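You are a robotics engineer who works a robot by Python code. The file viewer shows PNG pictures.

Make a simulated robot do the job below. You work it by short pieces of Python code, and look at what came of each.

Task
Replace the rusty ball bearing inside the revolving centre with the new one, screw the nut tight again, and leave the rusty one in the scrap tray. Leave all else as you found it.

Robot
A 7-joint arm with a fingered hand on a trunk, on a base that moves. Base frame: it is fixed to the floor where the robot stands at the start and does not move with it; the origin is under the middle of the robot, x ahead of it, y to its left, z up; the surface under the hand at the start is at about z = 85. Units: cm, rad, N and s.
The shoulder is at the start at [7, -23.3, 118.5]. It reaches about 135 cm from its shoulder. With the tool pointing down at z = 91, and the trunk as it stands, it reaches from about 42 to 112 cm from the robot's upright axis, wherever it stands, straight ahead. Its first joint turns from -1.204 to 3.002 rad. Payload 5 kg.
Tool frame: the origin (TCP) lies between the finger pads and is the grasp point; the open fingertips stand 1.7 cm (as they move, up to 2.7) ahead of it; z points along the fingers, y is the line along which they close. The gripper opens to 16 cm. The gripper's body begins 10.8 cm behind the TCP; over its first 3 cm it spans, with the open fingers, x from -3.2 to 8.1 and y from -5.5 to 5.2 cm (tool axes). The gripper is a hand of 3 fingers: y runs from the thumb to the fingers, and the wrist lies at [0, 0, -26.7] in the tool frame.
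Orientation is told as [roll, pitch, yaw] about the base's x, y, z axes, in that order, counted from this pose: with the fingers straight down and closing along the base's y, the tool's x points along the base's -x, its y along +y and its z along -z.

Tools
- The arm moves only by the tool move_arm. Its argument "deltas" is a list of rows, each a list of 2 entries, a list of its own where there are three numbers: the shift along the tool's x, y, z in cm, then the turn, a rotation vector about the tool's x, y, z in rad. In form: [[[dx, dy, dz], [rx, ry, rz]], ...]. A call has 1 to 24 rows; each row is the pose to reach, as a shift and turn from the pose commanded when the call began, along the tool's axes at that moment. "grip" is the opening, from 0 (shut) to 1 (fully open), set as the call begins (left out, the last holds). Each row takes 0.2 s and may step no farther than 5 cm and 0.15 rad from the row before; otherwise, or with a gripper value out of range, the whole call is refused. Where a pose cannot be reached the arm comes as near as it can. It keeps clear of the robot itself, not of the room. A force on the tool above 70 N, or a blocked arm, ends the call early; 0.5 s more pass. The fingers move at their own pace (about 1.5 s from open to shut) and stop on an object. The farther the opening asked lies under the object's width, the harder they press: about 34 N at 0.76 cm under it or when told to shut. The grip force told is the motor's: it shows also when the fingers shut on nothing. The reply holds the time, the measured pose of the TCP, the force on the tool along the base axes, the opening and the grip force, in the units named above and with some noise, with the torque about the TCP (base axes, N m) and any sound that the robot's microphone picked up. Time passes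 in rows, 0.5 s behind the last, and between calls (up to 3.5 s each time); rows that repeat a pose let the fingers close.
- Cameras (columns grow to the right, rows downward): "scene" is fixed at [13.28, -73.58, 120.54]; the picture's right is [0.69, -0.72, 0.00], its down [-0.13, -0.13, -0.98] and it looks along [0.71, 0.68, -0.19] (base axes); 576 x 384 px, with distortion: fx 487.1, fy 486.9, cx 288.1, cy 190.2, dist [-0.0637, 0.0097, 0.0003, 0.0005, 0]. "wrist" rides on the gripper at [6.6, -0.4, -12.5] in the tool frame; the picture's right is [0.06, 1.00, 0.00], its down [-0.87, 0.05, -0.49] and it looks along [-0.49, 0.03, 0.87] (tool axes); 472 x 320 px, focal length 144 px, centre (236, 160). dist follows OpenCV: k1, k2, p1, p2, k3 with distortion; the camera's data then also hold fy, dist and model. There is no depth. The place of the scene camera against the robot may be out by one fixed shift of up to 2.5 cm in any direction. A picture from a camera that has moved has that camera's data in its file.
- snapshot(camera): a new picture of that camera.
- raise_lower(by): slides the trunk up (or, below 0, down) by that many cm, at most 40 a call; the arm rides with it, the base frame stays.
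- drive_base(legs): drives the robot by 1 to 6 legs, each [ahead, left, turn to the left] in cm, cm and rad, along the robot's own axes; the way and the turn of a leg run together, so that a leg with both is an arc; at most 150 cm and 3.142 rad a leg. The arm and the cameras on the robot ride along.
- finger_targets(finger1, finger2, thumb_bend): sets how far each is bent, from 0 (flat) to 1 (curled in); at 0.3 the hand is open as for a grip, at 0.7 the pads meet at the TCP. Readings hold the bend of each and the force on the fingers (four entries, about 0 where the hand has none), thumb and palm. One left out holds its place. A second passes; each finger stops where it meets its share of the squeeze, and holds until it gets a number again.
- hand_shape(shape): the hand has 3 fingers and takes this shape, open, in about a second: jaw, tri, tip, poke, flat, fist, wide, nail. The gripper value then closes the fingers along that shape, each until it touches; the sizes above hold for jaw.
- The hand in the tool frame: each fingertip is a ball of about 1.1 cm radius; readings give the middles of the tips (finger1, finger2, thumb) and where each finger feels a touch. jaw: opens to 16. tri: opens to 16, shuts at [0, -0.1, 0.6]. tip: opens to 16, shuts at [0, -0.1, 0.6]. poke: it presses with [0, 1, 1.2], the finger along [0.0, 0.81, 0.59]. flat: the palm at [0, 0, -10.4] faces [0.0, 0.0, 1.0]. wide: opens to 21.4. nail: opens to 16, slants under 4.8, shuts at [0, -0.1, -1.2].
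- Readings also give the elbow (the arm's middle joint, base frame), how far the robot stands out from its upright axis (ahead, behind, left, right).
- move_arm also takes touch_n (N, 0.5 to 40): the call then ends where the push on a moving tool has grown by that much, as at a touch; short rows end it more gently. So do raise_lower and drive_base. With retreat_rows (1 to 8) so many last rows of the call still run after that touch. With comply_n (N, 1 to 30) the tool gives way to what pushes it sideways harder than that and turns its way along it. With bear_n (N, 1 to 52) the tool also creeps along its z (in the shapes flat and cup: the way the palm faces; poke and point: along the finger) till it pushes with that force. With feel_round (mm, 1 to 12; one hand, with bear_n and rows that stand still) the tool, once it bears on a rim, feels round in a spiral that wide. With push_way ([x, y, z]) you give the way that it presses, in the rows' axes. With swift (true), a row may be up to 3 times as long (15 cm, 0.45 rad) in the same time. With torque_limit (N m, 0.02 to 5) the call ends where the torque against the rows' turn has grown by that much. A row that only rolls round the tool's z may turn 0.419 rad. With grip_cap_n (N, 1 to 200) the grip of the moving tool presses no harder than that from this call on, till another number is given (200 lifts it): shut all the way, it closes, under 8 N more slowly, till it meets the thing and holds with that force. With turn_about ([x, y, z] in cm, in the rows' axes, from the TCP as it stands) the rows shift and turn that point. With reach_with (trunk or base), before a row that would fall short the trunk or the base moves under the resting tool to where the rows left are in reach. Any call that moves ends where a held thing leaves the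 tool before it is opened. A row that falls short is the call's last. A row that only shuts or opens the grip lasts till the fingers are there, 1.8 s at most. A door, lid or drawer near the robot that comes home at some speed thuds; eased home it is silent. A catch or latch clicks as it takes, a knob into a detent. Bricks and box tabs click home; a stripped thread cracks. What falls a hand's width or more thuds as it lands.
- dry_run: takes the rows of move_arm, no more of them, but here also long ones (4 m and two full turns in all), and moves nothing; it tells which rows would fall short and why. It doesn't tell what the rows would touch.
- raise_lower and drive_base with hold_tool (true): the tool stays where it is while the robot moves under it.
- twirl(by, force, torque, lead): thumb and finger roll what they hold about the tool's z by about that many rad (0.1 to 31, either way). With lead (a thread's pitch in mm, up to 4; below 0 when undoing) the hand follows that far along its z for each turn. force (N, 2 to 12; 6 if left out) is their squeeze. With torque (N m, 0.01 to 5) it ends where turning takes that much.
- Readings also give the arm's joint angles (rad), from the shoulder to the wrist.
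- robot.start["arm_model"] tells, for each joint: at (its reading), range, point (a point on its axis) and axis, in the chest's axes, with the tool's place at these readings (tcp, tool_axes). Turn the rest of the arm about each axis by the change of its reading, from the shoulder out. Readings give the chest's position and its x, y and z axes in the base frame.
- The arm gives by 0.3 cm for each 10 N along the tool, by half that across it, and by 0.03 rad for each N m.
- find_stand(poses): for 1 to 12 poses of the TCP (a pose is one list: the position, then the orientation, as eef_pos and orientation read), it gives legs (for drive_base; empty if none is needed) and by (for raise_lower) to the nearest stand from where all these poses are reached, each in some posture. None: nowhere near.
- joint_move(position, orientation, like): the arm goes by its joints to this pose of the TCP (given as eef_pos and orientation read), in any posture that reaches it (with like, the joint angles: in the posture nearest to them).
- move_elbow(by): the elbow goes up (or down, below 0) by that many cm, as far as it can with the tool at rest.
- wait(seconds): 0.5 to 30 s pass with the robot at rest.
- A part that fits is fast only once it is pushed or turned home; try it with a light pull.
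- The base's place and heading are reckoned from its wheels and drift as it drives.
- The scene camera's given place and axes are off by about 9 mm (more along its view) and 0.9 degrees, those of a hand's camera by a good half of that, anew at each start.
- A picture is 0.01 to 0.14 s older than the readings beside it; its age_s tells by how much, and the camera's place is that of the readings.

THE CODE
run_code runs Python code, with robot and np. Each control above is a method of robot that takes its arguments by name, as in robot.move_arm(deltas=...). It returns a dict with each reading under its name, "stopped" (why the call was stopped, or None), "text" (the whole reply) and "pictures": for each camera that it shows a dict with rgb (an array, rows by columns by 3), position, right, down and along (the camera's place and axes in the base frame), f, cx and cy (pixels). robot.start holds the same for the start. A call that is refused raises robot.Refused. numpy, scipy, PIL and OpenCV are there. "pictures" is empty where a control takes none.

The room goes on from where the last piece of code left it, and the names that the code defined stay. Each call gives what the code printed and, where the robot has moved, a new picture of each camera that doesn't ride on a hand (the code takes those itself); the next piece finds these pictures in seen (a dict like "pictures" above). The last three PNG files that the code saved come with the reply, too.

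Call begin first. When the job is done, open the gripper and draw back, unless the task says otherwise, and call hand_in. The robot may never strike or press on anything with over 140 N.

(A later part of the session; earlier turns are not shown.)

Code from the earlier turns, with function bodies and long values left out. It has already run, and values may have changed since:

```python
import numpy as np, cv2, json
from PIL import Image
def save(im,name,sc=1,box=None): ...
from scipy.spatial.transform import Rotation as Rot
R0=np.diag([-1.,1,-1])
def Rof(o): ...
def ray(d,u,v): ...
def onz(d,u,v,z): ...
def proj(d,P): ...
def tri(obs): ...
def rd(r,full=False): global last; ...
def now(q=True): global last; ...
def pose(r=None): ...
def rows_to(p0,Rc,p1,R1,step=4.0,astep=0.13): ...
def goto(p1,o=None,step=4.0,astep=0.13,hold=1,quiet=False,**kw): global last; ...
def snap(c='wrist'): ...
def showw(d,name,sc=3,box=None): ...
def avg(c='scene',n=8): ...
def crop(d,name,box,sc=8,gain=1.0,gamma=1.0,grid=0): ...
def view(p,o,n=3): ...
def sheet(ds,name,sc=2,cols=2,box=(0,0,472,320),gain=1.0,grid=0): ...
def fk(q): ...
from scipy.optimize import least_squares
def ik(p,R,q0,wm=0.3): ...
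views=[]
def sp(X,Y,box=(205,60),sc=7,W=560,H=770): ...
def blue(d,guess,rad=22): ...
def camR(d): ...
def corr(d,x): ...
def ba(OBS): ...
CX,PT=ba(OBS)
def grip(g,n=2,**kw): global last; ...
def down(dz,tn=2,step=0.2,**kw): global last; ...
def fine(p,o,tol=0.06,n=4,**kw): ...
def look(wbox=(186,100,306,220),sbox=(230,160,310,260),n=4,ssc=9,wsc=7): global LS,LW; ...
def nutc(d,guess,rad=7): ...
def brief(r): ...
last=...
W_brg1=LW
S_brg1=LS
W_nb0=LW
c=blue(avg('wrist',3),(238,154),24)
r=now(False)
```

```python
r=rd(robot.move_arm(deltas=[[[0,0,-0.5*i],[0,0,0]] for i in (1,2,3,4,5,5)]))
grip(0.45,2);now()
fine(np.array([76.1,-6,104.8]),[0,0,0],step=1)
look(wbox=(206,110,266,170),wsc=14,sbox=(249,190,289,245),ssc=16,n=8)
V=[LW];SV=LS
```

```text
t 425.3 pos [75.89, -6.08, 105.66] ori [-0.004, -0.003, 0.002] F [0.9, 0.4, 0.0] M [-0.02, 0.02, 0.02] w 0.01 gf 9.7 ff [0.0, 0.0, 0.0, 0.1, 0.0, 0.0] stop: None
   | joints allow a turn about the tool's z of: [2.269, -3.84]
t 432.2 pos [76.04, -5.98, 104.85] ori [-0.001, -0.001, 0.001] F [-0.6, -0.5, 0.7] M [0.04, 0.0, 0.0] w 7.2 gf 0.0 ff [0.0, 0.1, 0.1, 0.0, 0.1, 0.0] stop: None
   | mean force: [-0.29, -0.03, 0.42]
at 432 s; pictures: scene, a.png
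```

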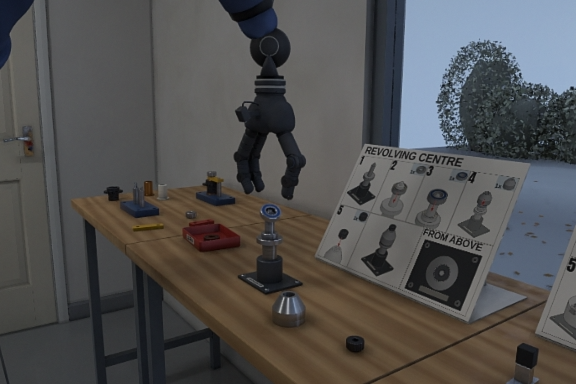

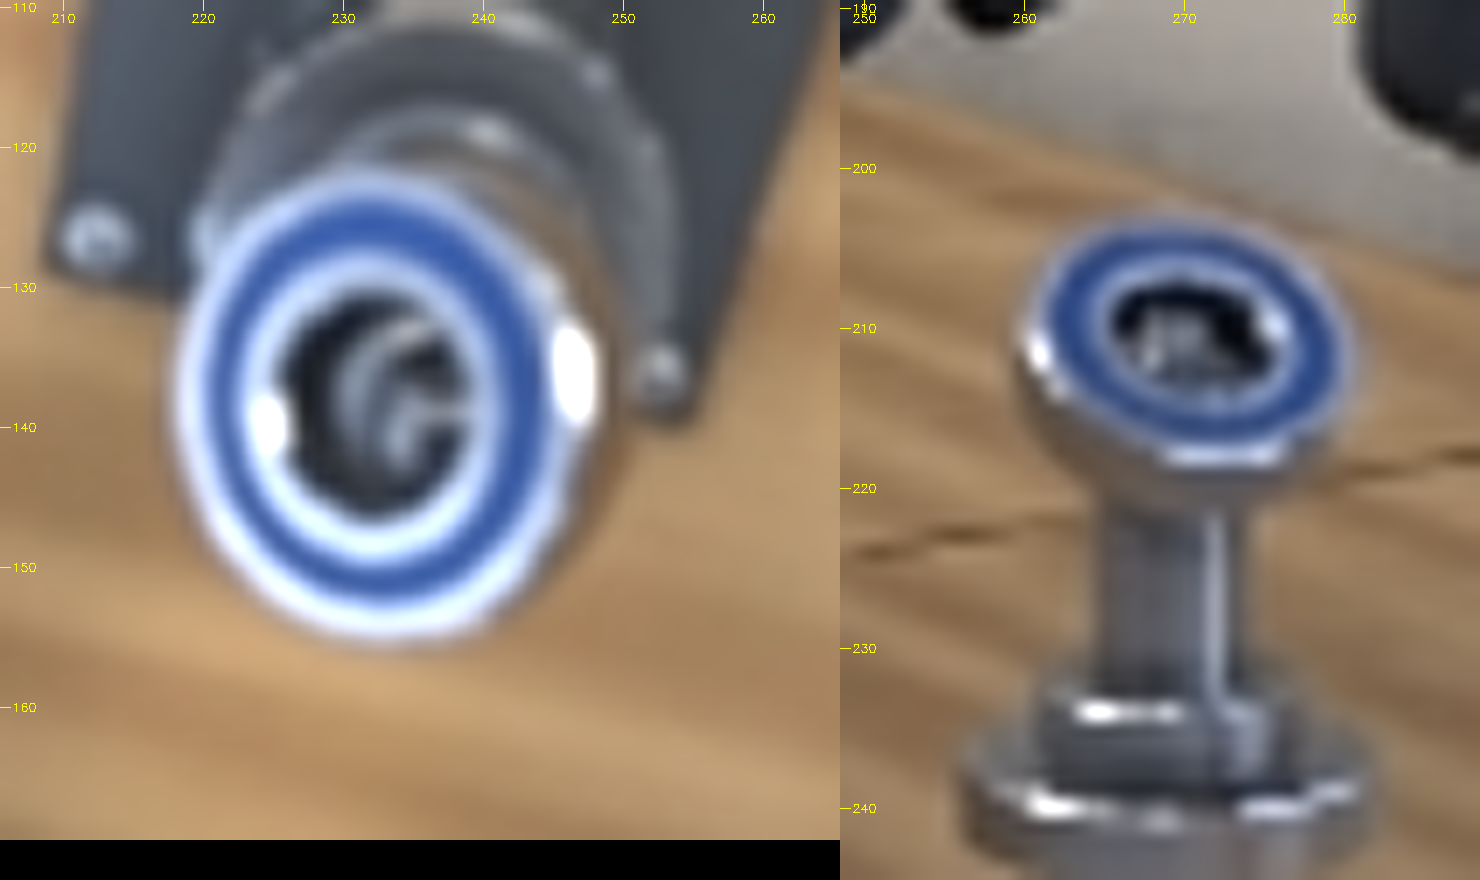

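```python
for yaw in (-1.0,1.0):
    goto([76.1,-6,105],[0,0,yaw],hold=2,quiet=True); now(); d=corr(avg('wrist',4),CX); d['pose']=pose(); V.append(d)
sheet(V,'a.png',9,3,box=(206,110,266,170),gain=1.5,grid=10)
def shiftcam(d,P,uv):
    e=dict(d); p,r=ray(d,*uv); t=np.array(P)-p; t/=np.linalg.norm(t)
    Rr=Rot.from_rotvec(np.cross(r,t)).as_matrix()
    for k in('right','down','along'): e[k]=Rr@np.array(d[k])
    return e
AX=np.array([76.1,-5.84])
def scal(d): return shiftcam(d,[76.1,-5.84,101.3],(269.3,204.8))
def ringpts(d,c,rad):
    a=np.asarray(d['rgb'],float); b=(a[...,2]-a[...,0])/(a[...,2]+a[...,0]+20)
    out=[]
    for th in np.linspace(0,2*np.pi,36,endpoint=False):
        rr=np.linspace(rad[0],rad[1],60); xs=c[0]+rr*np.cos(th); ys=c[1]+rr*np.sin(th)
        v=cv2.remap(b.astype(np.float32),xs[None].astype(np.float32),ys[None].astype(np.float32),cv2.INTER_CUBIC)[0]
        if v.max()>0.2:
            w=np.clip(v-0.75*v.max(),0,None); r=(w*rr).sum()/w.sum(); out.append((c[0]+r*np.cos(th),c[1]+r*np.sin(th)))
    return np.array(out)
def fitring(items,x0):
    RS=[[ray(d,*uv) for uv in P] for d,P in items]
    def f(x):
        n=np.array([x[3],x[4],1]);n/=np.linalg.norm(n);o=[]
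        for R_ in RS:
            for p,r in R_:
                q=p+r*((x[:3]-p)@n)/(r@n); o.append(np.linalg.norm(q-x[:3])-x[5])
        return np.array(o)
    s=least_squares(f,x0,loss='soft_l1',f_scale=0.05); n=np.array([s.x[3],s.x[4],1]);n/=np.linalg.norm(n)
    print('c',s.x[:3].round(2),'n',n.round(3),'tilt',np.degrees(np.arccos(n[2])).round(1),'az',np.degrees(np.arctan2(n[1],n[0])).round(1),'r',s.x[5].round(2),'rms',np.sqrt(np.mean(s.fun**2)).round(3))
    return s.x[:3],n
items=[]
for d in V:
    c=blue(d,proj(d,[76,-6.3,100.3]),18); items.append((d,ringpts(d,c,(7,19)))); print(c,len(items[-1][1]))
BC,BN=fitring(items,[76,-6.3,100.3,-0.2,-0.4,1.5])
items.append((scal(SV),ringpts(SV,(270.5,210.3),(3.5,11))))
BC,BN=fitring(items,[76,-6.3,100.3,-0.2,-0.4,1.5])
```

```text
(np.float64(232.40968611330416), np.float64(138.1689704925666)) 36
(np.float64(233.25681555103185), np.float64(140.12355345129865)) 36
(np.float64(234.70954210003885), np.float64(135.85463726209488)) 36
c [ 75.77  -6.46 100.84] n [-0.234 -0.508  0.829] tilt 34.0 az -114.7 r 1.53 rms 0.035
c [ 75.86  -6.54 100.37] n [-0.236 -0.485  0.842] tilt 32.6 az -115.9 r 1.55 rms 0.112
at 439 s; pictures: scene, a.png
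```

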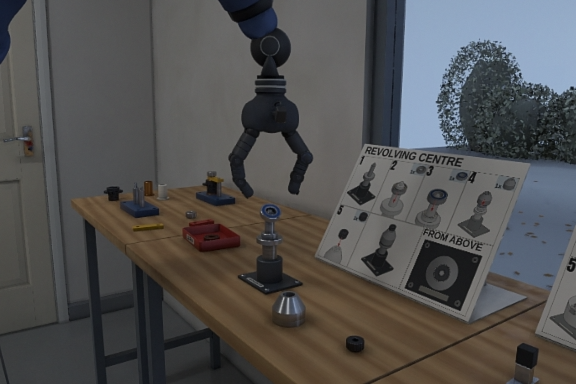

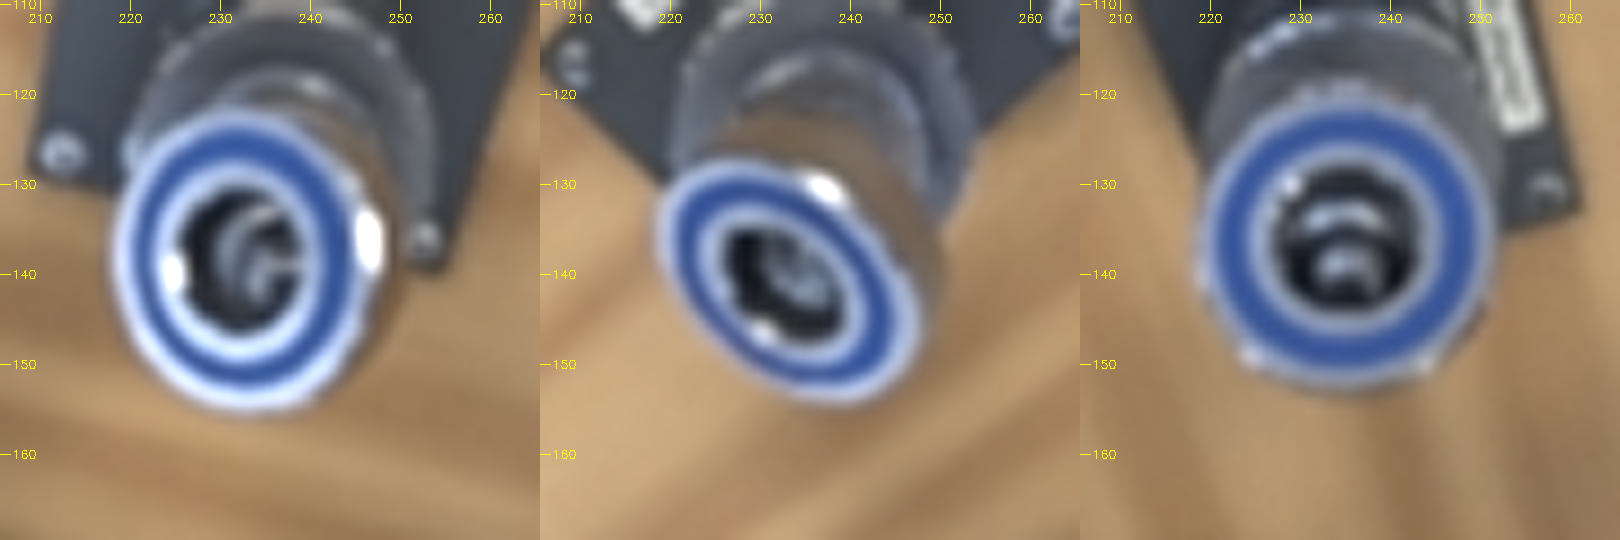

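```python
BN=np.array([-0.235,-0.497,0.835]);BN/=np.linalg.norm(BN)
BC=np.array([75.84,-6.52,100.4])
ax=np.cross([0,0,1],BN); Rt=Rot.from_rotvec(ax/np.linalg.norm(ax)*np.arccos(BN[2])).as_matrix()@R0
PG=BC-0.03*BN-0.1*Rt[:,1]
print(ik(PG-np.array(last['chest position']),Rt,np.array(last['joint angles'])))
goto([76.1,-6,106],[0,0,0],hold=1,quiet=True); grip(0.36,1); now()
p,Rc=pose(); print(robot.dry_run(deltas=rows_to(p,Rc,PG+5*BN,Rt))['text'])
goto(PG+5.5*BN,Rt,astep=0.1,quiet=True)
fine(PG+3*BN,Rt,step=1,touch_n=3); print(last['joint angles'])
look()
print(proj(LW,BC),blue(LW,proj(LW,BC),22))
```

```text
(array([ 0.32337409,  1.91540204, -0.4978139 ,  2.0480649 , -0.78313224,
        0.58848682,  0.57435777]), np.float64(0.0003556701825444658), np.float64(0.4652050979213316))
every row is in reach
fingertips at the last pose, as now bent (base frame): [[73.0, -5.1, 105.6], [75.9, -5.3, 106.3], [74.9, -12.3, 102.0]]
t 450.5 pos [75.16, -8.01, 102.81] ori [0.529, -0.233, -0.061] F [0.6, -0.3, 0.5] M [0.01, 0.03, 0.01] w 5.84 gf 0.0 ff [0.1, 0.0, 0.1, 0.0, 0.0, 0.1] stop: None
   | mean force: [-0.2, -0.02, 0.24]
[0.419, 1.925, -0.501, 2.046, -0.878, 0.623, 0.557]
[236.84673073 144.60451775] (np.float64(235.11632448072442), np.float64(144.11918977265063))
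at 451 s; pictures: scene, a.png
```

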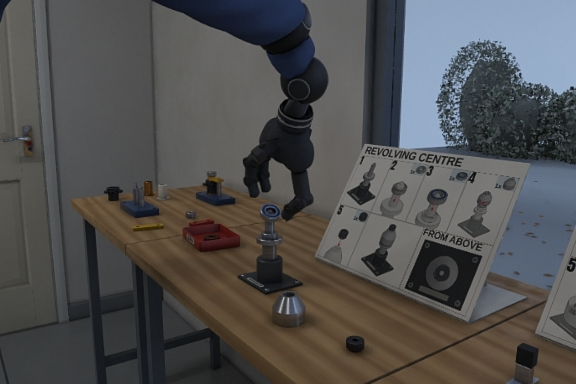

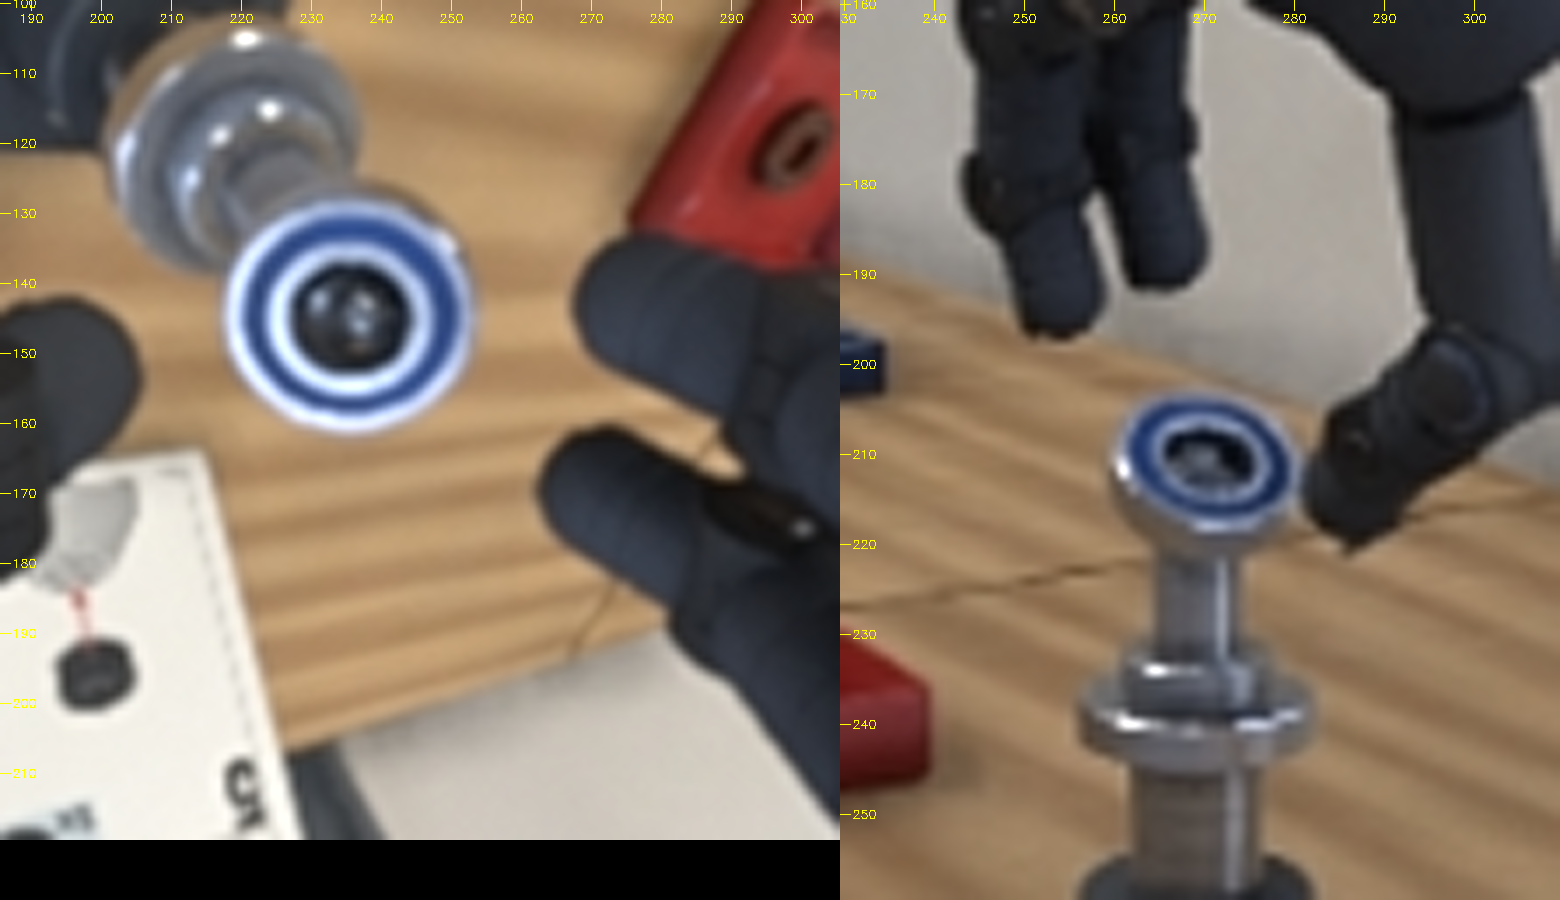

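```python
def ringtool(d,c0,rfix=None,zfix=None,free=False,rad=(7,21)):
    c=blue(d,c0,24); P=ringpts(d,c,rad); p,Rc=d['pose']
    RS=[(Rc.T@(a-p),Rc.T@b) for a,b in (ray(d,*uv) for uv in P)]
    def f(x):
        C=np.array([x[0],x[1],x[2] if zfix is None else zfix]); rr=rfix if zfix is None else x[2]
        n=np.array([x[3],x[4],1]) if free else np.array([0,0,1.]); n/=np.linalg.norm(n)
        return np.r_[[np.linalg.norm(a+b*((C-a)@n)/(b@n)-C)-rr for a,b in RS],1e-3*x[3:]]
    s=least_squares(f,[0,0,1.5,0,0],loss='soft_l1',f_scale=0.03)
    return s.x.round(3),np.sqrt(np.mean(s.fun**2)).round(3),len(P)
print('on table',ringtool(W_nb0,(238,154),zfix=86.78-86.15))
for i in (6,7,8,9):
    d=corr(views[i],CX); print(i,ringtool(d,proj(d,PT['G']),zfix=d['pose'][0][2]-86.15,rad=(3,10) if i==6 else (6,15)))
for rr in (1.52,1.55,1.58): print(rr,ringtool(LW,(235,144),rfix=rr),ringtool(LW,(235,144),rfix=rr,free=True))
p,Rc=pose(); print(Rc.T@(BC-p))
LSs=scal(LS)
for t in last['fingertips']: print(t,proj(LSs,p+Rc@t))
```

```text
on table (array([-0.086,  0.227,  1.617,  0.   ,  0.   ]), np.float64(0.009), 36)
6 (array([-0.522, -1.862,  1.551,  0.   ,  0.   ]), np.float64(0.007), 36)
7 (array([-0.218,  0.048,  1.577,  0.   ,  0.   ]), np.float64(0.005), 36)
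8 (array([-0.047,  0.213,  1.59 ,  0.   ,  0.   ]), np.float64(0.006), 36)
9 (array([-0.059, -0.045,  1.582,  0.   ,  0.   ]), np.float64(0.005), 36)
1.52 (array([ 0.187, -0.096,  2.225,  0.   ,  0.   ]), np.float64(0.008), 36) (array([ 0.18 , -0.099,  2.242, -0.004,  0.022]), np.float64(0.006), 36)
1.55 (array([ 0.058, -0.089,  2.518,  0.   ,  0.   ]), np.float64(0.008), 36) (array([ 0.051, -0.092,  2.535, -0.004,  0.022]), np.float64(0.006), 36)
1.58 (array([-0.071, -0.081,  2.81 ,  0.   ,  0.   ]), np.float64(0.008), 36) (array([-0.078, -0.084,  2.828, -0.004,  0.022]), np.float64(0.006), 36)
[-0.01555242  0.06783434  2.9130322 ]
[1.52, 3.96, 0.6] [253.57532458 192.20271149]
[-1.46, 3.98, 0.67] [265.18762844 187.12698343]
[-0.02, -4.13, 0.5] [287.51085317 214.33488695]
at 451 s; pictures: none, as the robot has not moved
```

```python
r=rd(robot.move_arm(deltas=[[[0,-0.26,0],[0,0,0]]]*2+[[[0,-0.26,2.87*i/12],[0,0,0]] for i in range(1,13)]+[[[0,-0.26,2.87],[0,0,0]]]*2,touch_n=2))
r=now(False)
look()
print(ringtool(LW,(237,156),rfix=1.595),ringtool(LW,(237,156),rfix=1.595,free=True))
```

```text
t 453.9 pos [75.77, -6.91, 100.22] ori [0.529, -0.233, -0.061] F [-0.6, 0.4, -1.0] M [0.01, 0.03, 0.01] w 5.84 gf 0.0 ff [0.1, 0.1, 0.0, 0.0, 0.1, 0.0] stop: None
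   | mean force: [-0.1, -0.21, -0.35]
   | joints allow a turn about the tool's z of: [2.443, -3.84]
t 454.4 pos [75.77, -6.92, 100.21] ori [0.529, -0.233, -0.061] F [-0.3, 0.0, -0.5] M [0.01, 0.02, 0.0] w 5.84 gf 0.2 ff [0.0, 0.2, 0.0, 0.1, 0.1, 0.0] stop: None
   | mean force: [0.06, -0.36, 0.16]
(array([-0.205,  0.396,  0.199,  0.   ,  0.   ]), np.float64(0.009), 36) (array([-0.082,  0.387,  0.28 , -1.492,  0.105]), np.float64(0.005), 36)
at 454 s; pictures: scene, a.png
```

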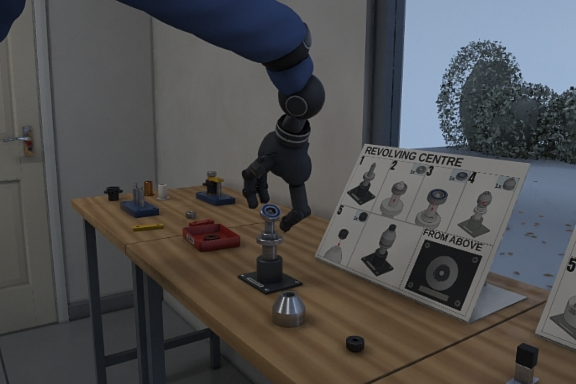

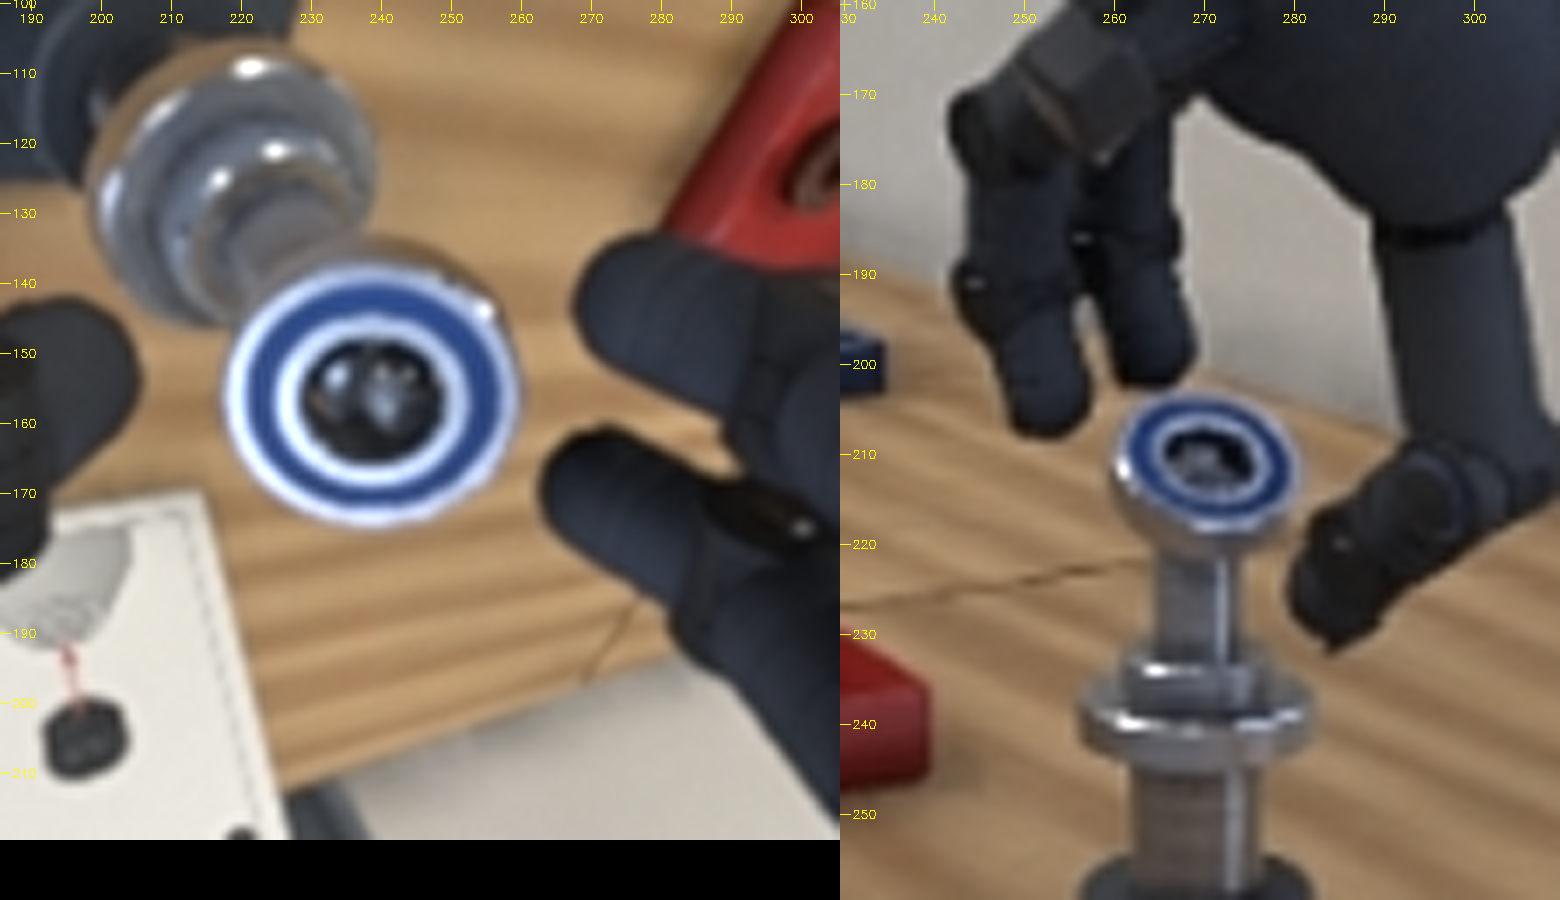

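```python
r=rd(robot.move_arm(deltas=[[[-0.08,0.17,0.18],[0,0,0]]]*3)); now()
d=corr(avg('wrist',3),CX); d['pose']=pose(); x=ringtool(d,(237,156),rfix=1.6); print(x)
if abs(x[0][0]+0.08)<0.17 and abs(x[0][1]-0.2)<0.17:
    r=rd(grip(0.29,2)); 
    r=rd(grip(0,3,grip_cap_n=5)); r=rd(robot.wait(seconds=1)); print(r['fingertips'])
look()
print(ringtool(LW,(237,156),rfix=1.6))
```

```text
t 455.1 pos [75.93, -6.65, 100.18] ori [0.529, -0.233, -0.061] F [0.1, -0.6, 0.3] M [0.0, 0.01, 0.0] w 5.84 gf 0.0 ff [0.0, 0.0, 0.1, 0.0, 0.1, 0.1] stop: None
   | mean force: [0.09, 0.3, 0.13]
   | joints allow a turn about the tool's z of: [2.443, -3.84]
(array([-0.092,  0.154, -0.038,  0.   ,  0.   ]), np.float64(0.009), 36)
t 456.6 pos [75.93, -6.65, 100.19] ori [0.529, -0.233, -0.061] F [0.1, 0.4, 0.0] M [-0.01, -0.02, -0.01] w 4.66 gf 0.1 ff [0.0, 0.1, 0.0, 0.0, 0.0, 0.0] stop: None
   | mean force: [-0.26, 0.02, -0.29]
   | joints allow a turn about the tool's z of: [2.443, -3.84]
t 458.0 pos [75.94, -6.66, 100.16] ori [0.529, -0.233, -0.061] F [0.3, -0.3, -0.1] M [0.0, 0.02, 0.04] w 3.28 gf 4.5 ff [2.1, 2.1, 0.0, 0.1, 4.8, 0.1] stop: None
   | mean force: [-0.31, 0.0, 0.27]
   | touch: [[1.09, 2.0, 0.74], [-1.06, 1.88, 0.62], [0.0, -1.82, 0.55]]
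   | joints allow a turn about the tool's z of: [2.443, -3.84]
t 459.0 pos [75.93, -6.66, 100.18] ori [0.529, -0.233, -0.061] F [0.1, -0.9, -0.1] M [0.0, 0.0, 0.04] w 3.23 gf 4.7 ff [2.0, 1.9, 0.0, 0.0, 4.8, 0.0] stop: None
   | mean force: [-0.2, -0.39, -0.01]
   | touch: [[1.08, 1.9, 0.73], [-0.99, 1.92, 0.6], [-0.04, -1.85, 0.49]]
[[1.52, 2.74, 0.71], [-1.5, 2.7, 0.59], [0.02, -2.84, 0.5]]
(array([-0.086,  0.184, -0.04 ,  0.   ,  0.   ]), np.float64(0.008), 36)
at 459 s; pictures: scene, a.png
```

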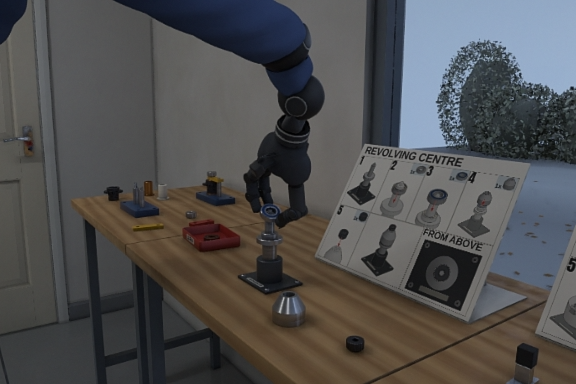

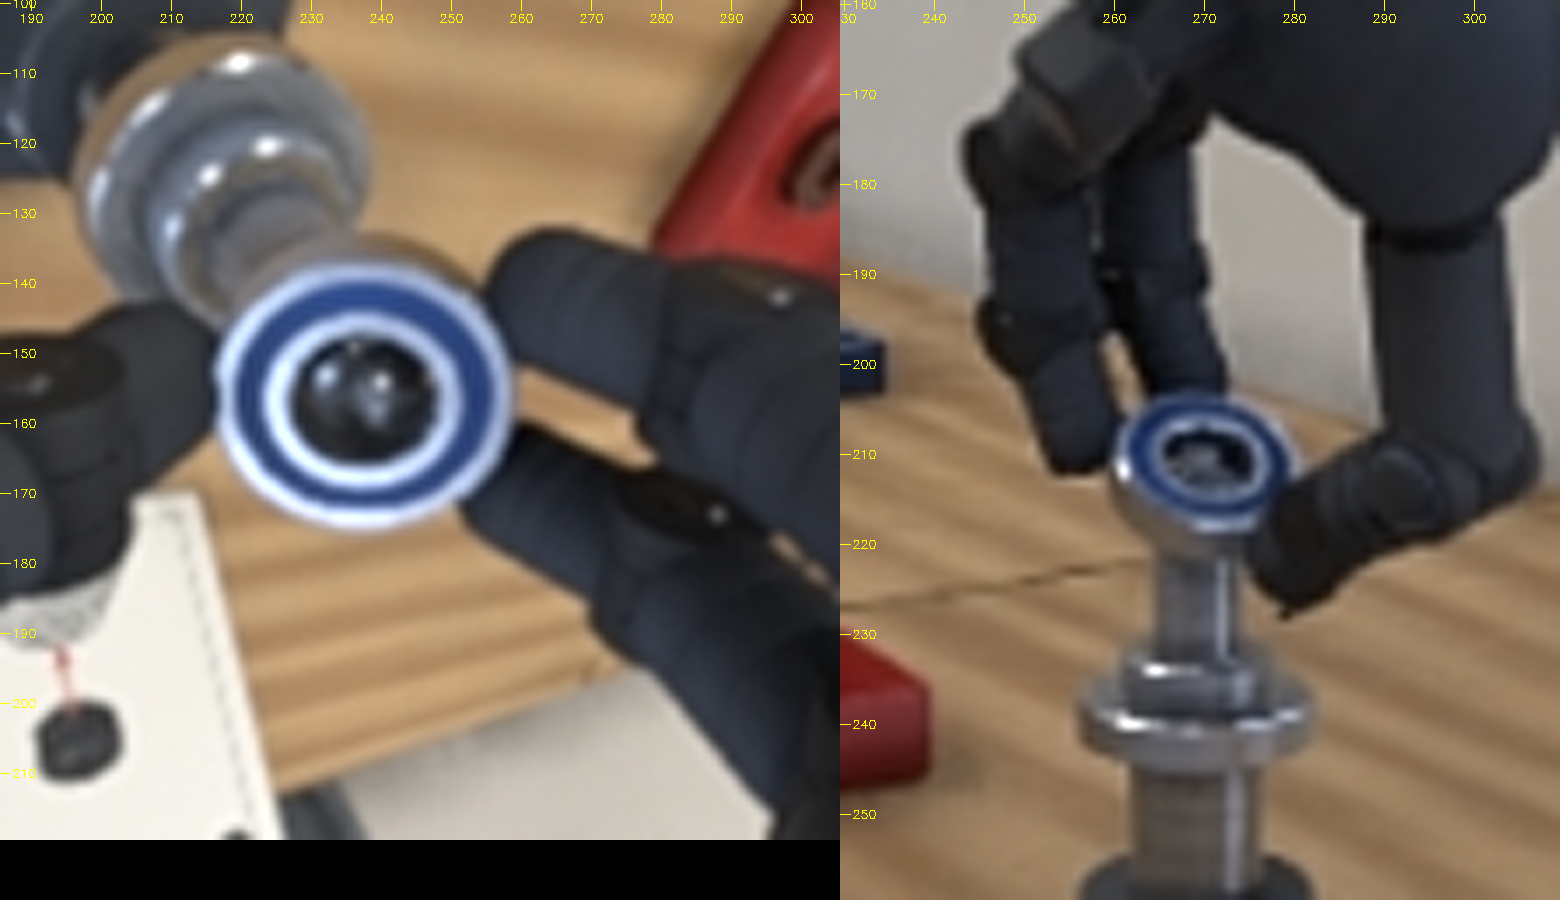

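```python
r=rd(grip(0,4,grip_cap_n=12)); r=now(False)
p,Rc=pose(); u=BN+[0,0,1]; u/=np.linalg.norm(u)
r=rd(robot.move_arm(deltas=[[(Rc.T@u*0.15*i).tolist(),[0,0,0]] for i in range(1,25)],touch_n=5))
if not r['stopped']:
    now(); goto([76.05,-6,104],[0,0,0],astep=0.08,hold=2)
    fine(np.array([76.05,-6,102.7]),[0,0,0],step=0.5,touch_n=3)
look()
print(ringtool(LW,(237,156),rfix=1.6),ringtool(LW,(237,156),rfix=1.6,free=True))
```

```text
t 459.9 pos [75.93, -6.64, 100.17] ori [0.529, -0.233, -0.061] F [0.1, 0.2, 0.1] M [-0.01, 0.0, -0.04] w 3.28 gf 11.4 ff [5.4, 5.1, 0.0, 0.1, 11.0, 0.0] stop: None
   | mean force: [0.08, -0.61, 0.04]
   | touch: [[1.08, 1.91, 0.62], [-1.12, 1.88, 0.62], [0.01, -1.8, 0.4]]
   | joints allow a turn about the tool's z of: [2.443, -3.84]
t 460.4 pos [75.94, -6.65, 100.17] ori [0.529, -0.233, -0.061] F [0.5, 0.3, 0.3] M [0.03, 0.0, -0.03] w 3.28 gf 11.9 ff [5.2, 5.1, 0.0, 0.1, 10.8, 0.0] stop: None
   | mean force: [0.16, -0.03, -0.31]
   | touch: [[1.12, 1.9, 0.58], [-1.08, 1.95, 0.66], [-0.04, -1.75, 0.37]]
t 465.7 pos [75.37, -7.57, 103.5] ori [0.529, -0.233, -0.061] F [0.2, 0.6, -0.6] M [-0.01, -0.01, 0.0] w 3.28 gf 12.2 ff [5.4, 5.1, 0.0, 0.1, 10.8, 0.1] stop: None
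   | touch: [[1.07, 1.98, 0.56], [-1.1, 1.89, 0.57], [0.01, -1.81, 0.36]]
   | joints allow a turn about the tool's z of: [2.443, -3.84]
t 468.4 pos [76.15, -5.89, 104.17] ori [0.011, -0.001, 0.001] F [-0.4, -1.3, -1.6] M [0.06, -0.01, 0.02] w 3.28 gf 12.3 ff [5.3, 5.2, 0.1, 0.1, 10.5, 0.1] stop: None
   | mean force: [-0.34, -0.01, -0.65]
   | touch: [[1.13, 1.97, 0.62], [-1.1, 1.91, 0.61], [-0.01, -1.9, 0.4]]
   | joints allow a turn about the tool's z of: [2.269, -3.84]
t 474.1 pos [76.11, -5.94, 102.64] ori [-0.013, 0.001, -0.008] F [0.1, -0.4, -1.0] M [0.01, -0.01, 0.01] w 3.28 gf 12.5 ff [5.6, 4.7, 0.1, 0.0, 10.6, 0.1] stop: None
   | mean force: [-0.07, 0.2, -0.99]
   | touch: [[1.1, 1.93, 0.57], [-1.1, 1.85, 0.65], [0.06, -1.85, 0.39]]
(array([ 0.143,  0.102, -0.163,  0.   ,  0.   ]), np.float64(0.009), 36) (array([ 0.268,  0.093, -0.078, -1.495,  0.106]), np.float64(0.008), 36)
at 474 s; pictures: scene, a.png
```

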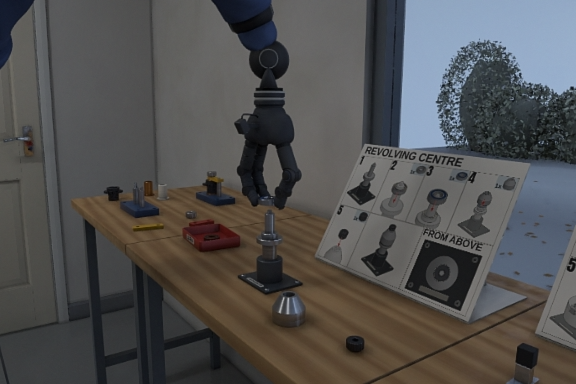

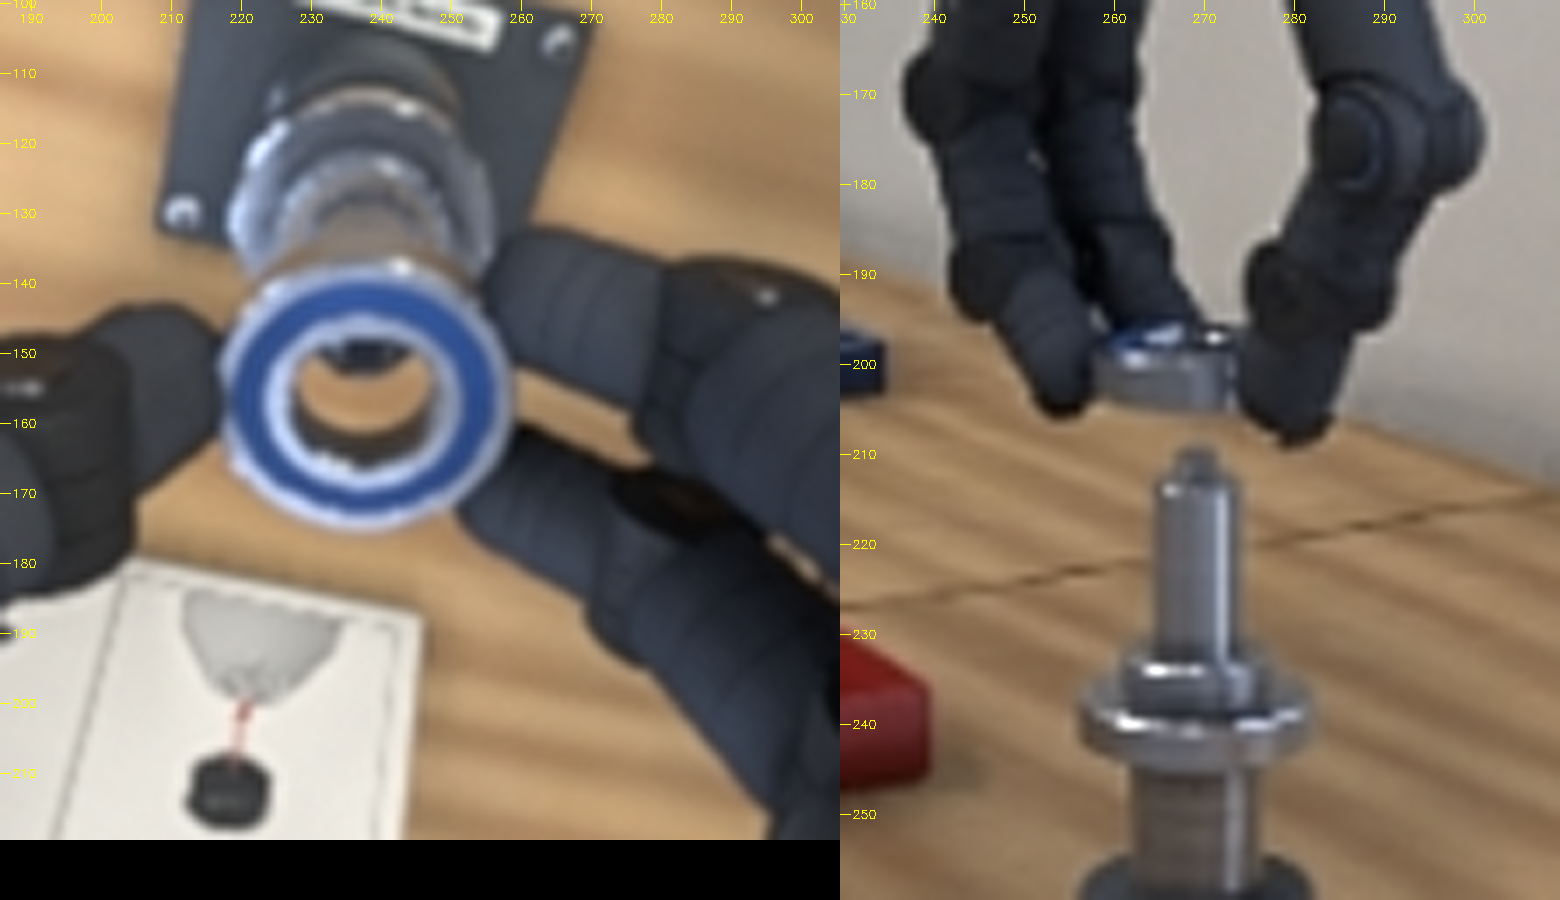

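```python
r=now(False)
d=snap(); p,Rc=pose(); MT=Rc.T@(np.array(d['position'])-p); MR=Rc.T@camR(d); print(MT,MR)
def toolpose(draw):
    Rc=camR(draw)@MR.T; return np.array(draw['position'])-Rc@MT,Rc
def wrist(n=3):
    d=avg('wrist',n); e=corr(d,CX); e['pose']=toolpose(d); return e
def trim(p1,o=(0,0,0),tol=0.05,n=5,g=0.7,**kw):
    global last
    R1=Rof(o)
    for i in range(n):
        robot.wait(seconds=0.5); r=now(); p,Rc=pose(r)
        e=Rc.T@(np.array(p1)-p); rv=Rot.from_matrix(Rc.T@R1).as_rotvec()
        if np.linalg.norm(e)<tol and np.linalg.norm(rv)<0.008: break
        r=robot.move_arm(deltas=[[(e*(g if np.linalg.norm(e)<0.4 else 1)).tolist(),(rv*0.5).tolist()]]*2,**kw); last=r
        if r['stopped']: break
    return now(False)
trim([76.05,-6.0,102.7])
def look(wbox=(186,100,306,220),sbox=(230,160,310,260),n=4,ssc=9,wsc=7):
    global LW,LS
    LW=wrist(n); LS=avg('scene',n)
    a=crop(LW,None,wbox,wsc,1.6,grid=10); b=crop(LS,None,sbox,ssc,1.7,grid=10)
    H=max(a.shape[0],b.shape[0]); pad=lambda x:np.vstack([x,np.zeros((H-x.shape[0],x.shape[1],3),np.uint8)])
    Image.fromarray(np.hstack([pad(a),pad(b)])).save('a.png')
look(); print(LW['pose'][0],ringtool(LW,(237,156),rfix=1.6))
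sheet([S_brg1,LS],'b.png',16,2,box=(249,185,289,225),gain=1.7,grid=5)
sheet([W_brg1,LW],'c.png',10,2,box=(200,105,275,180),gain=1.6,grid=5)
```

```text
t 474.6 pos [76.11, -5.94, 102.64] ori [-0.013, 0.001, -0.008] F [0.5, 0.3, -1.2] M [0.01, -0.01, 0.03] w 3.28 gf 11.4 ff [5.7, 4.7, 0.0, 0.0, 10.5, 0.0] stop: None
   | mean force: [0.2, 0.09, -0.75]
   | touch: [[1.06, 1.91, 0.52], [-1.11, 1.93, 0.56], [-0.01, -1.82, 0.35]]
[  6.95027447  -0.47892955 -12.56789208] [[ 6.31732168e-02 -8.68749240e-01 -4.91124163e-01]
 [ 9.98000249e-01  5.45630301e-02  3.16411183e-02]
 [-8.10527011e-04 -4.92119878e-01  8.70471542e-01]]
t 480.8 pos [76.09, -6.0, 102.69] ori [0.0, -0.001, 0.0] F [-0.1, -0.5, -1.4] M [0.01, 0.02, 0.02] w 3.28 gf 12.3 ff [5.8, 4.8, 0.0, 0.0, 10.6, 0.0] stop: None
   | mean force: [0.17, -0.25, -0.91]
   | touch: [[1.13, 1.91, 0.59], [-1.09, 1.86, 0.64], [0.01, -1.74, 0.4]]
[ 76.19832002  -5.90660622 102.69132261] (array([ 0.143,  0.103, -0.175,  0.   ,  0.   ]), np.float64(0.008), 36)
at 481 s; pictures: scene, a.png, b.png, c.png
```

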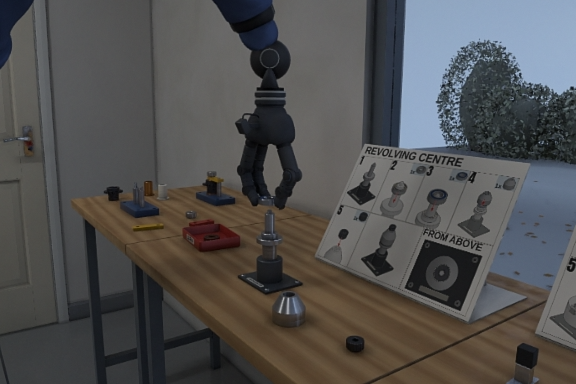

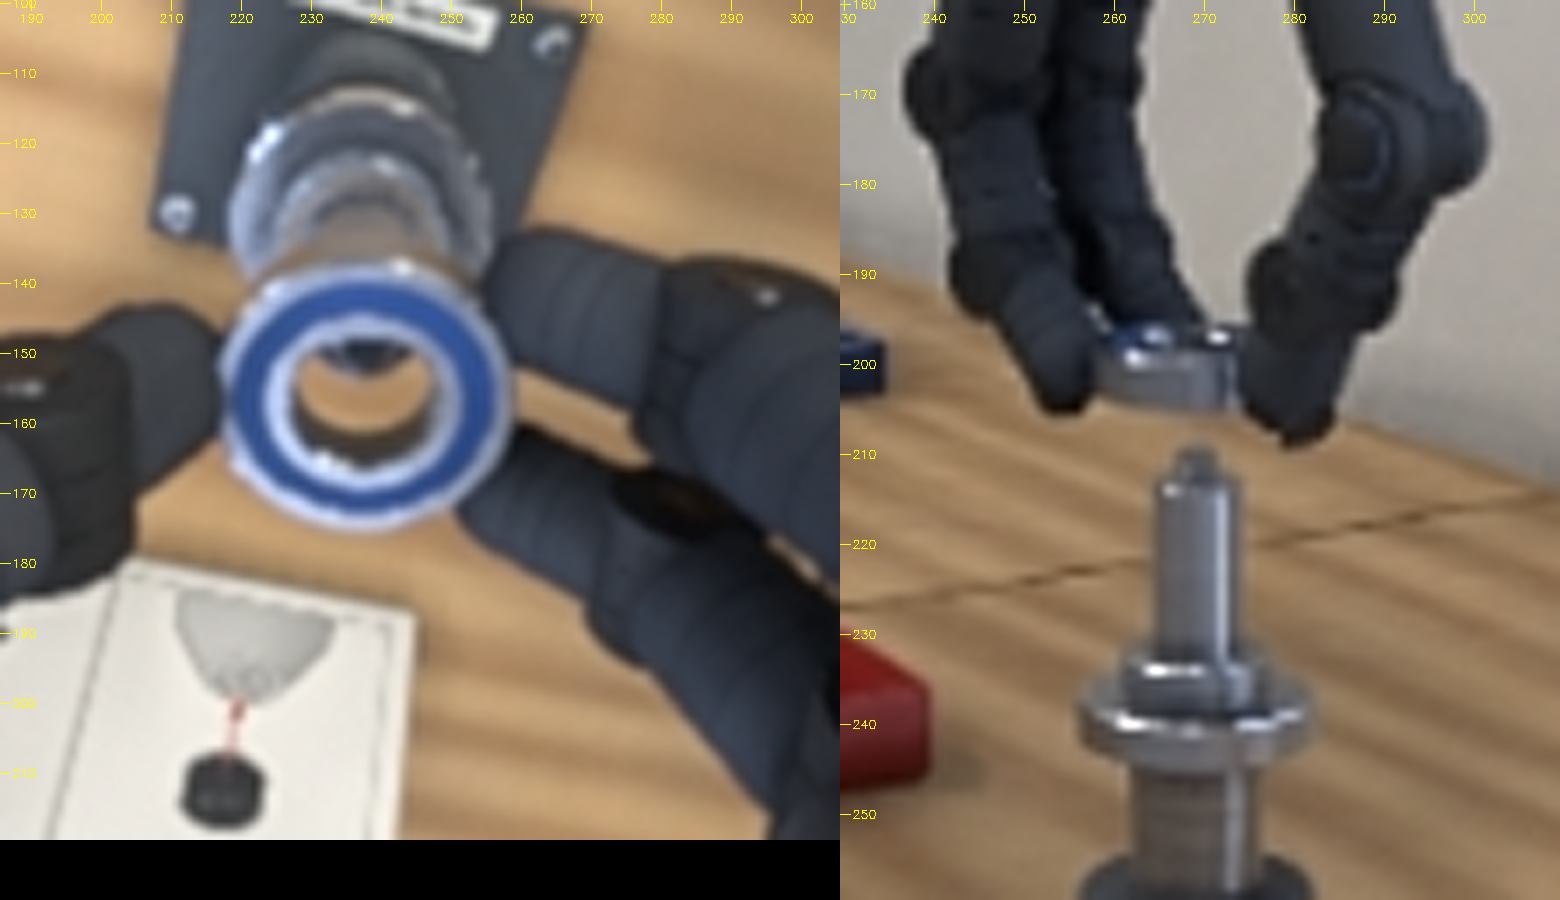

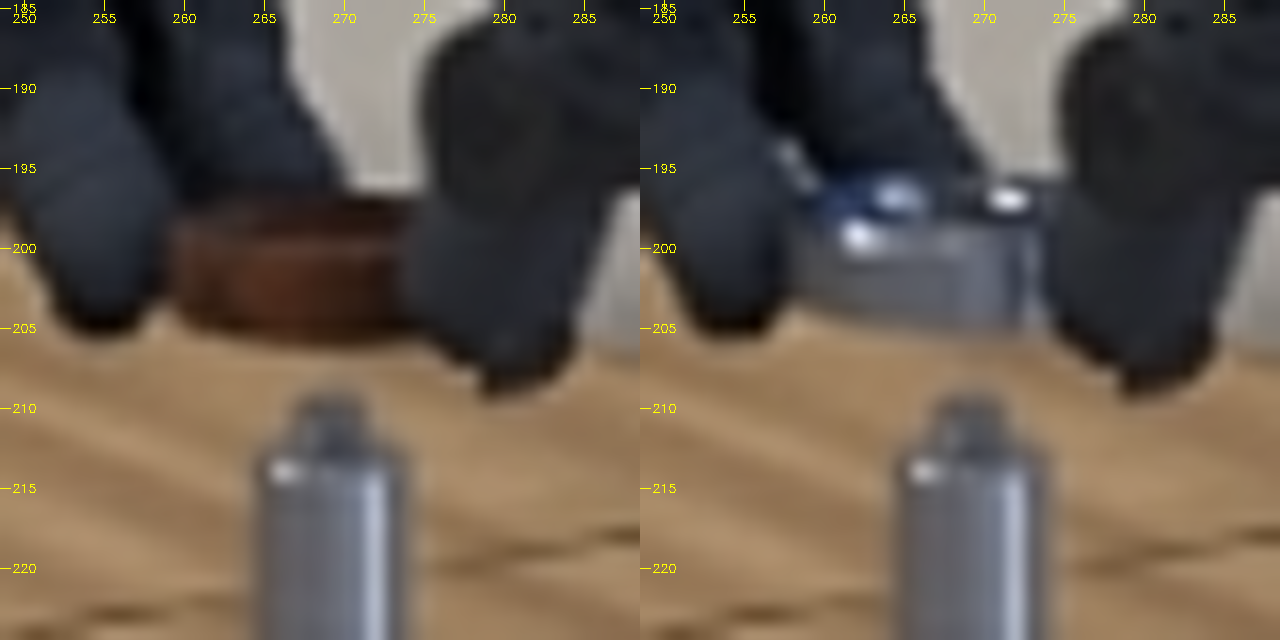

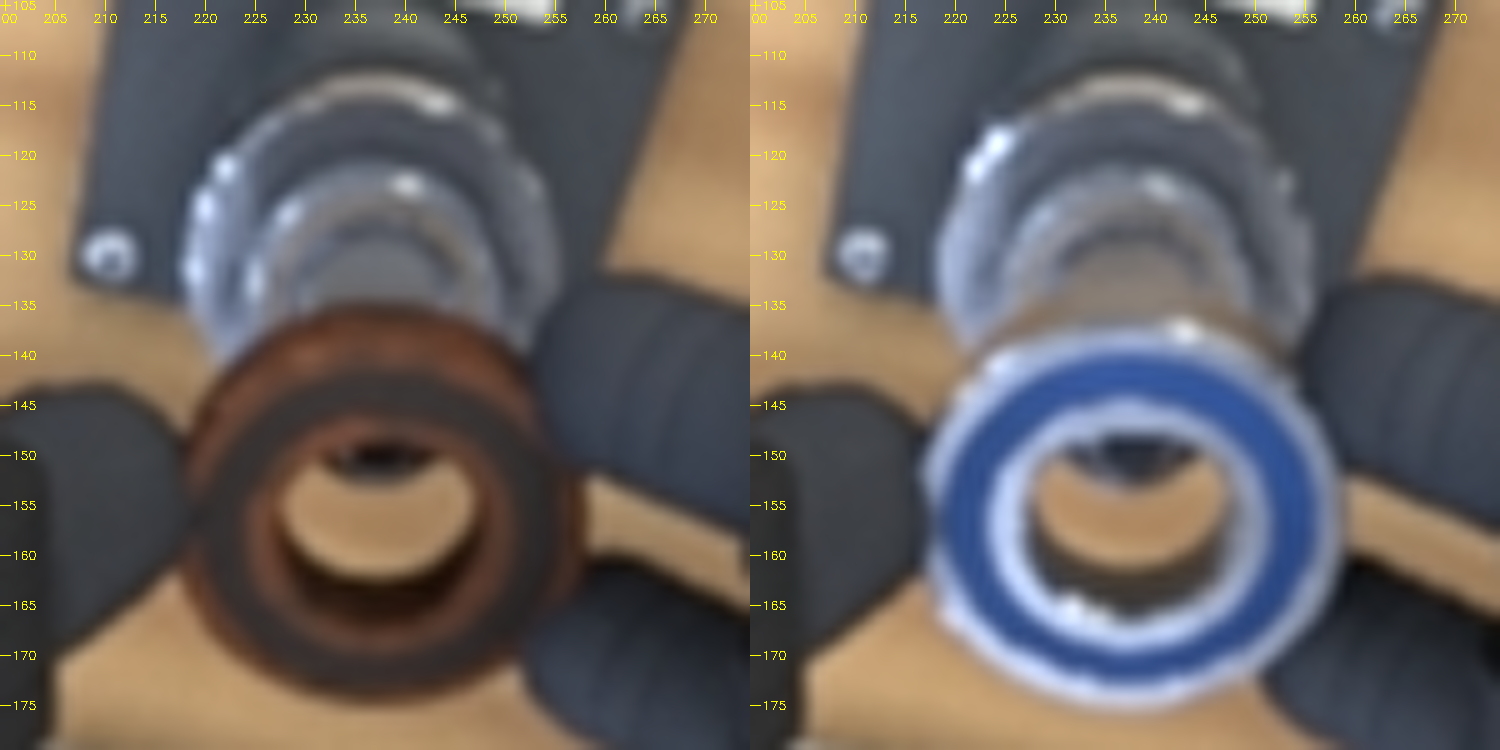

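```python
MTs=np.array([d['pose'][1].T@(np.array(d['position'])-d['pose'][0]) for d in views]); print(MTs.round(2)); MT=MTs.mean(0)
MR=Rot.from_matrix([d['pose'][1].T@camR(d) for d in views]).mean().as_matrix()
r=rd(robot.move_arm(deltas=[[[-0.2,0.0,0],[0,0,0]]]*2+[[[-0.2,0,0.15*i],[0,0,0]] for i in (1,2,3,4,5,6,7,8,9,9,9)],touch_n=2))
now(False)
look(); print(LW['pose'][0],ringtool(LW,(237,156),rfix=1.6))
sheet([LS],'b.png',20,1,box=(249,190,289,225),gain=1.7,grid=5)
```

```text
[[  6.79  -0.41 -12.46]
 [  6.69  -0.47 -12.38]
 [  6.83  -0.36 -12.47]
 [  6.55  -0.43 -12.38]
 [  6.76  -0.45 -12.39]
 [  6.74  -0.25 -12.57]
 [  6.77  -0.4  -12.39]
 [  6.85  -0.46 -12.37]
 [  6.73  -0.52 -12.58]
 [  6.83  -0.12 -12.44]]
t 483.6 pos [76.2, -6.0, 101.36] ori [0.0, -0.001, 0.0] F [-0.4, 0.2, 0.1] M [-0.01, -0.03, -0.01] w 3.28 gf 11.5 ff [5.7, 4.9, 0.0, 0.1, 10.5, 0.0] stop: None
   | mean force: [-0.04, -0.2, -0.82]
   | touch: [[1.06, 1.88, 0.66], [-1.1, 1.84, 0.49], [0.05, -1.81, 0.41]]
   | joints allow a turn about the tool's z of: [2.269, -3.84]
t 484.1 pos [76.21, -6.0, 101.36] ori [0.0, -0.001, 0.0] F [-1.1, 0.6, -0.5] M [0.02, 0.0, -0.01] w 3.28 gf 11.8 ff [5.6, 4.7, 0.0, 0.0, 10.4, 0.0] stop: None
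   | mean force: [0.12, 0.12, -1.08]
   | touch: [[1.07, 1.98, 0.6], [-1.18, 1.85, 0.6], [-0.04, -1.77, 0.49]]
[ 76.15278877  -6.13513228 101.40726328] (array([-0.039,  0.182, -0.039,  0.   ,  0.   ]), np.float64(0.008), 36)
at 484 s; pictures: scene, a.png, b.png
```

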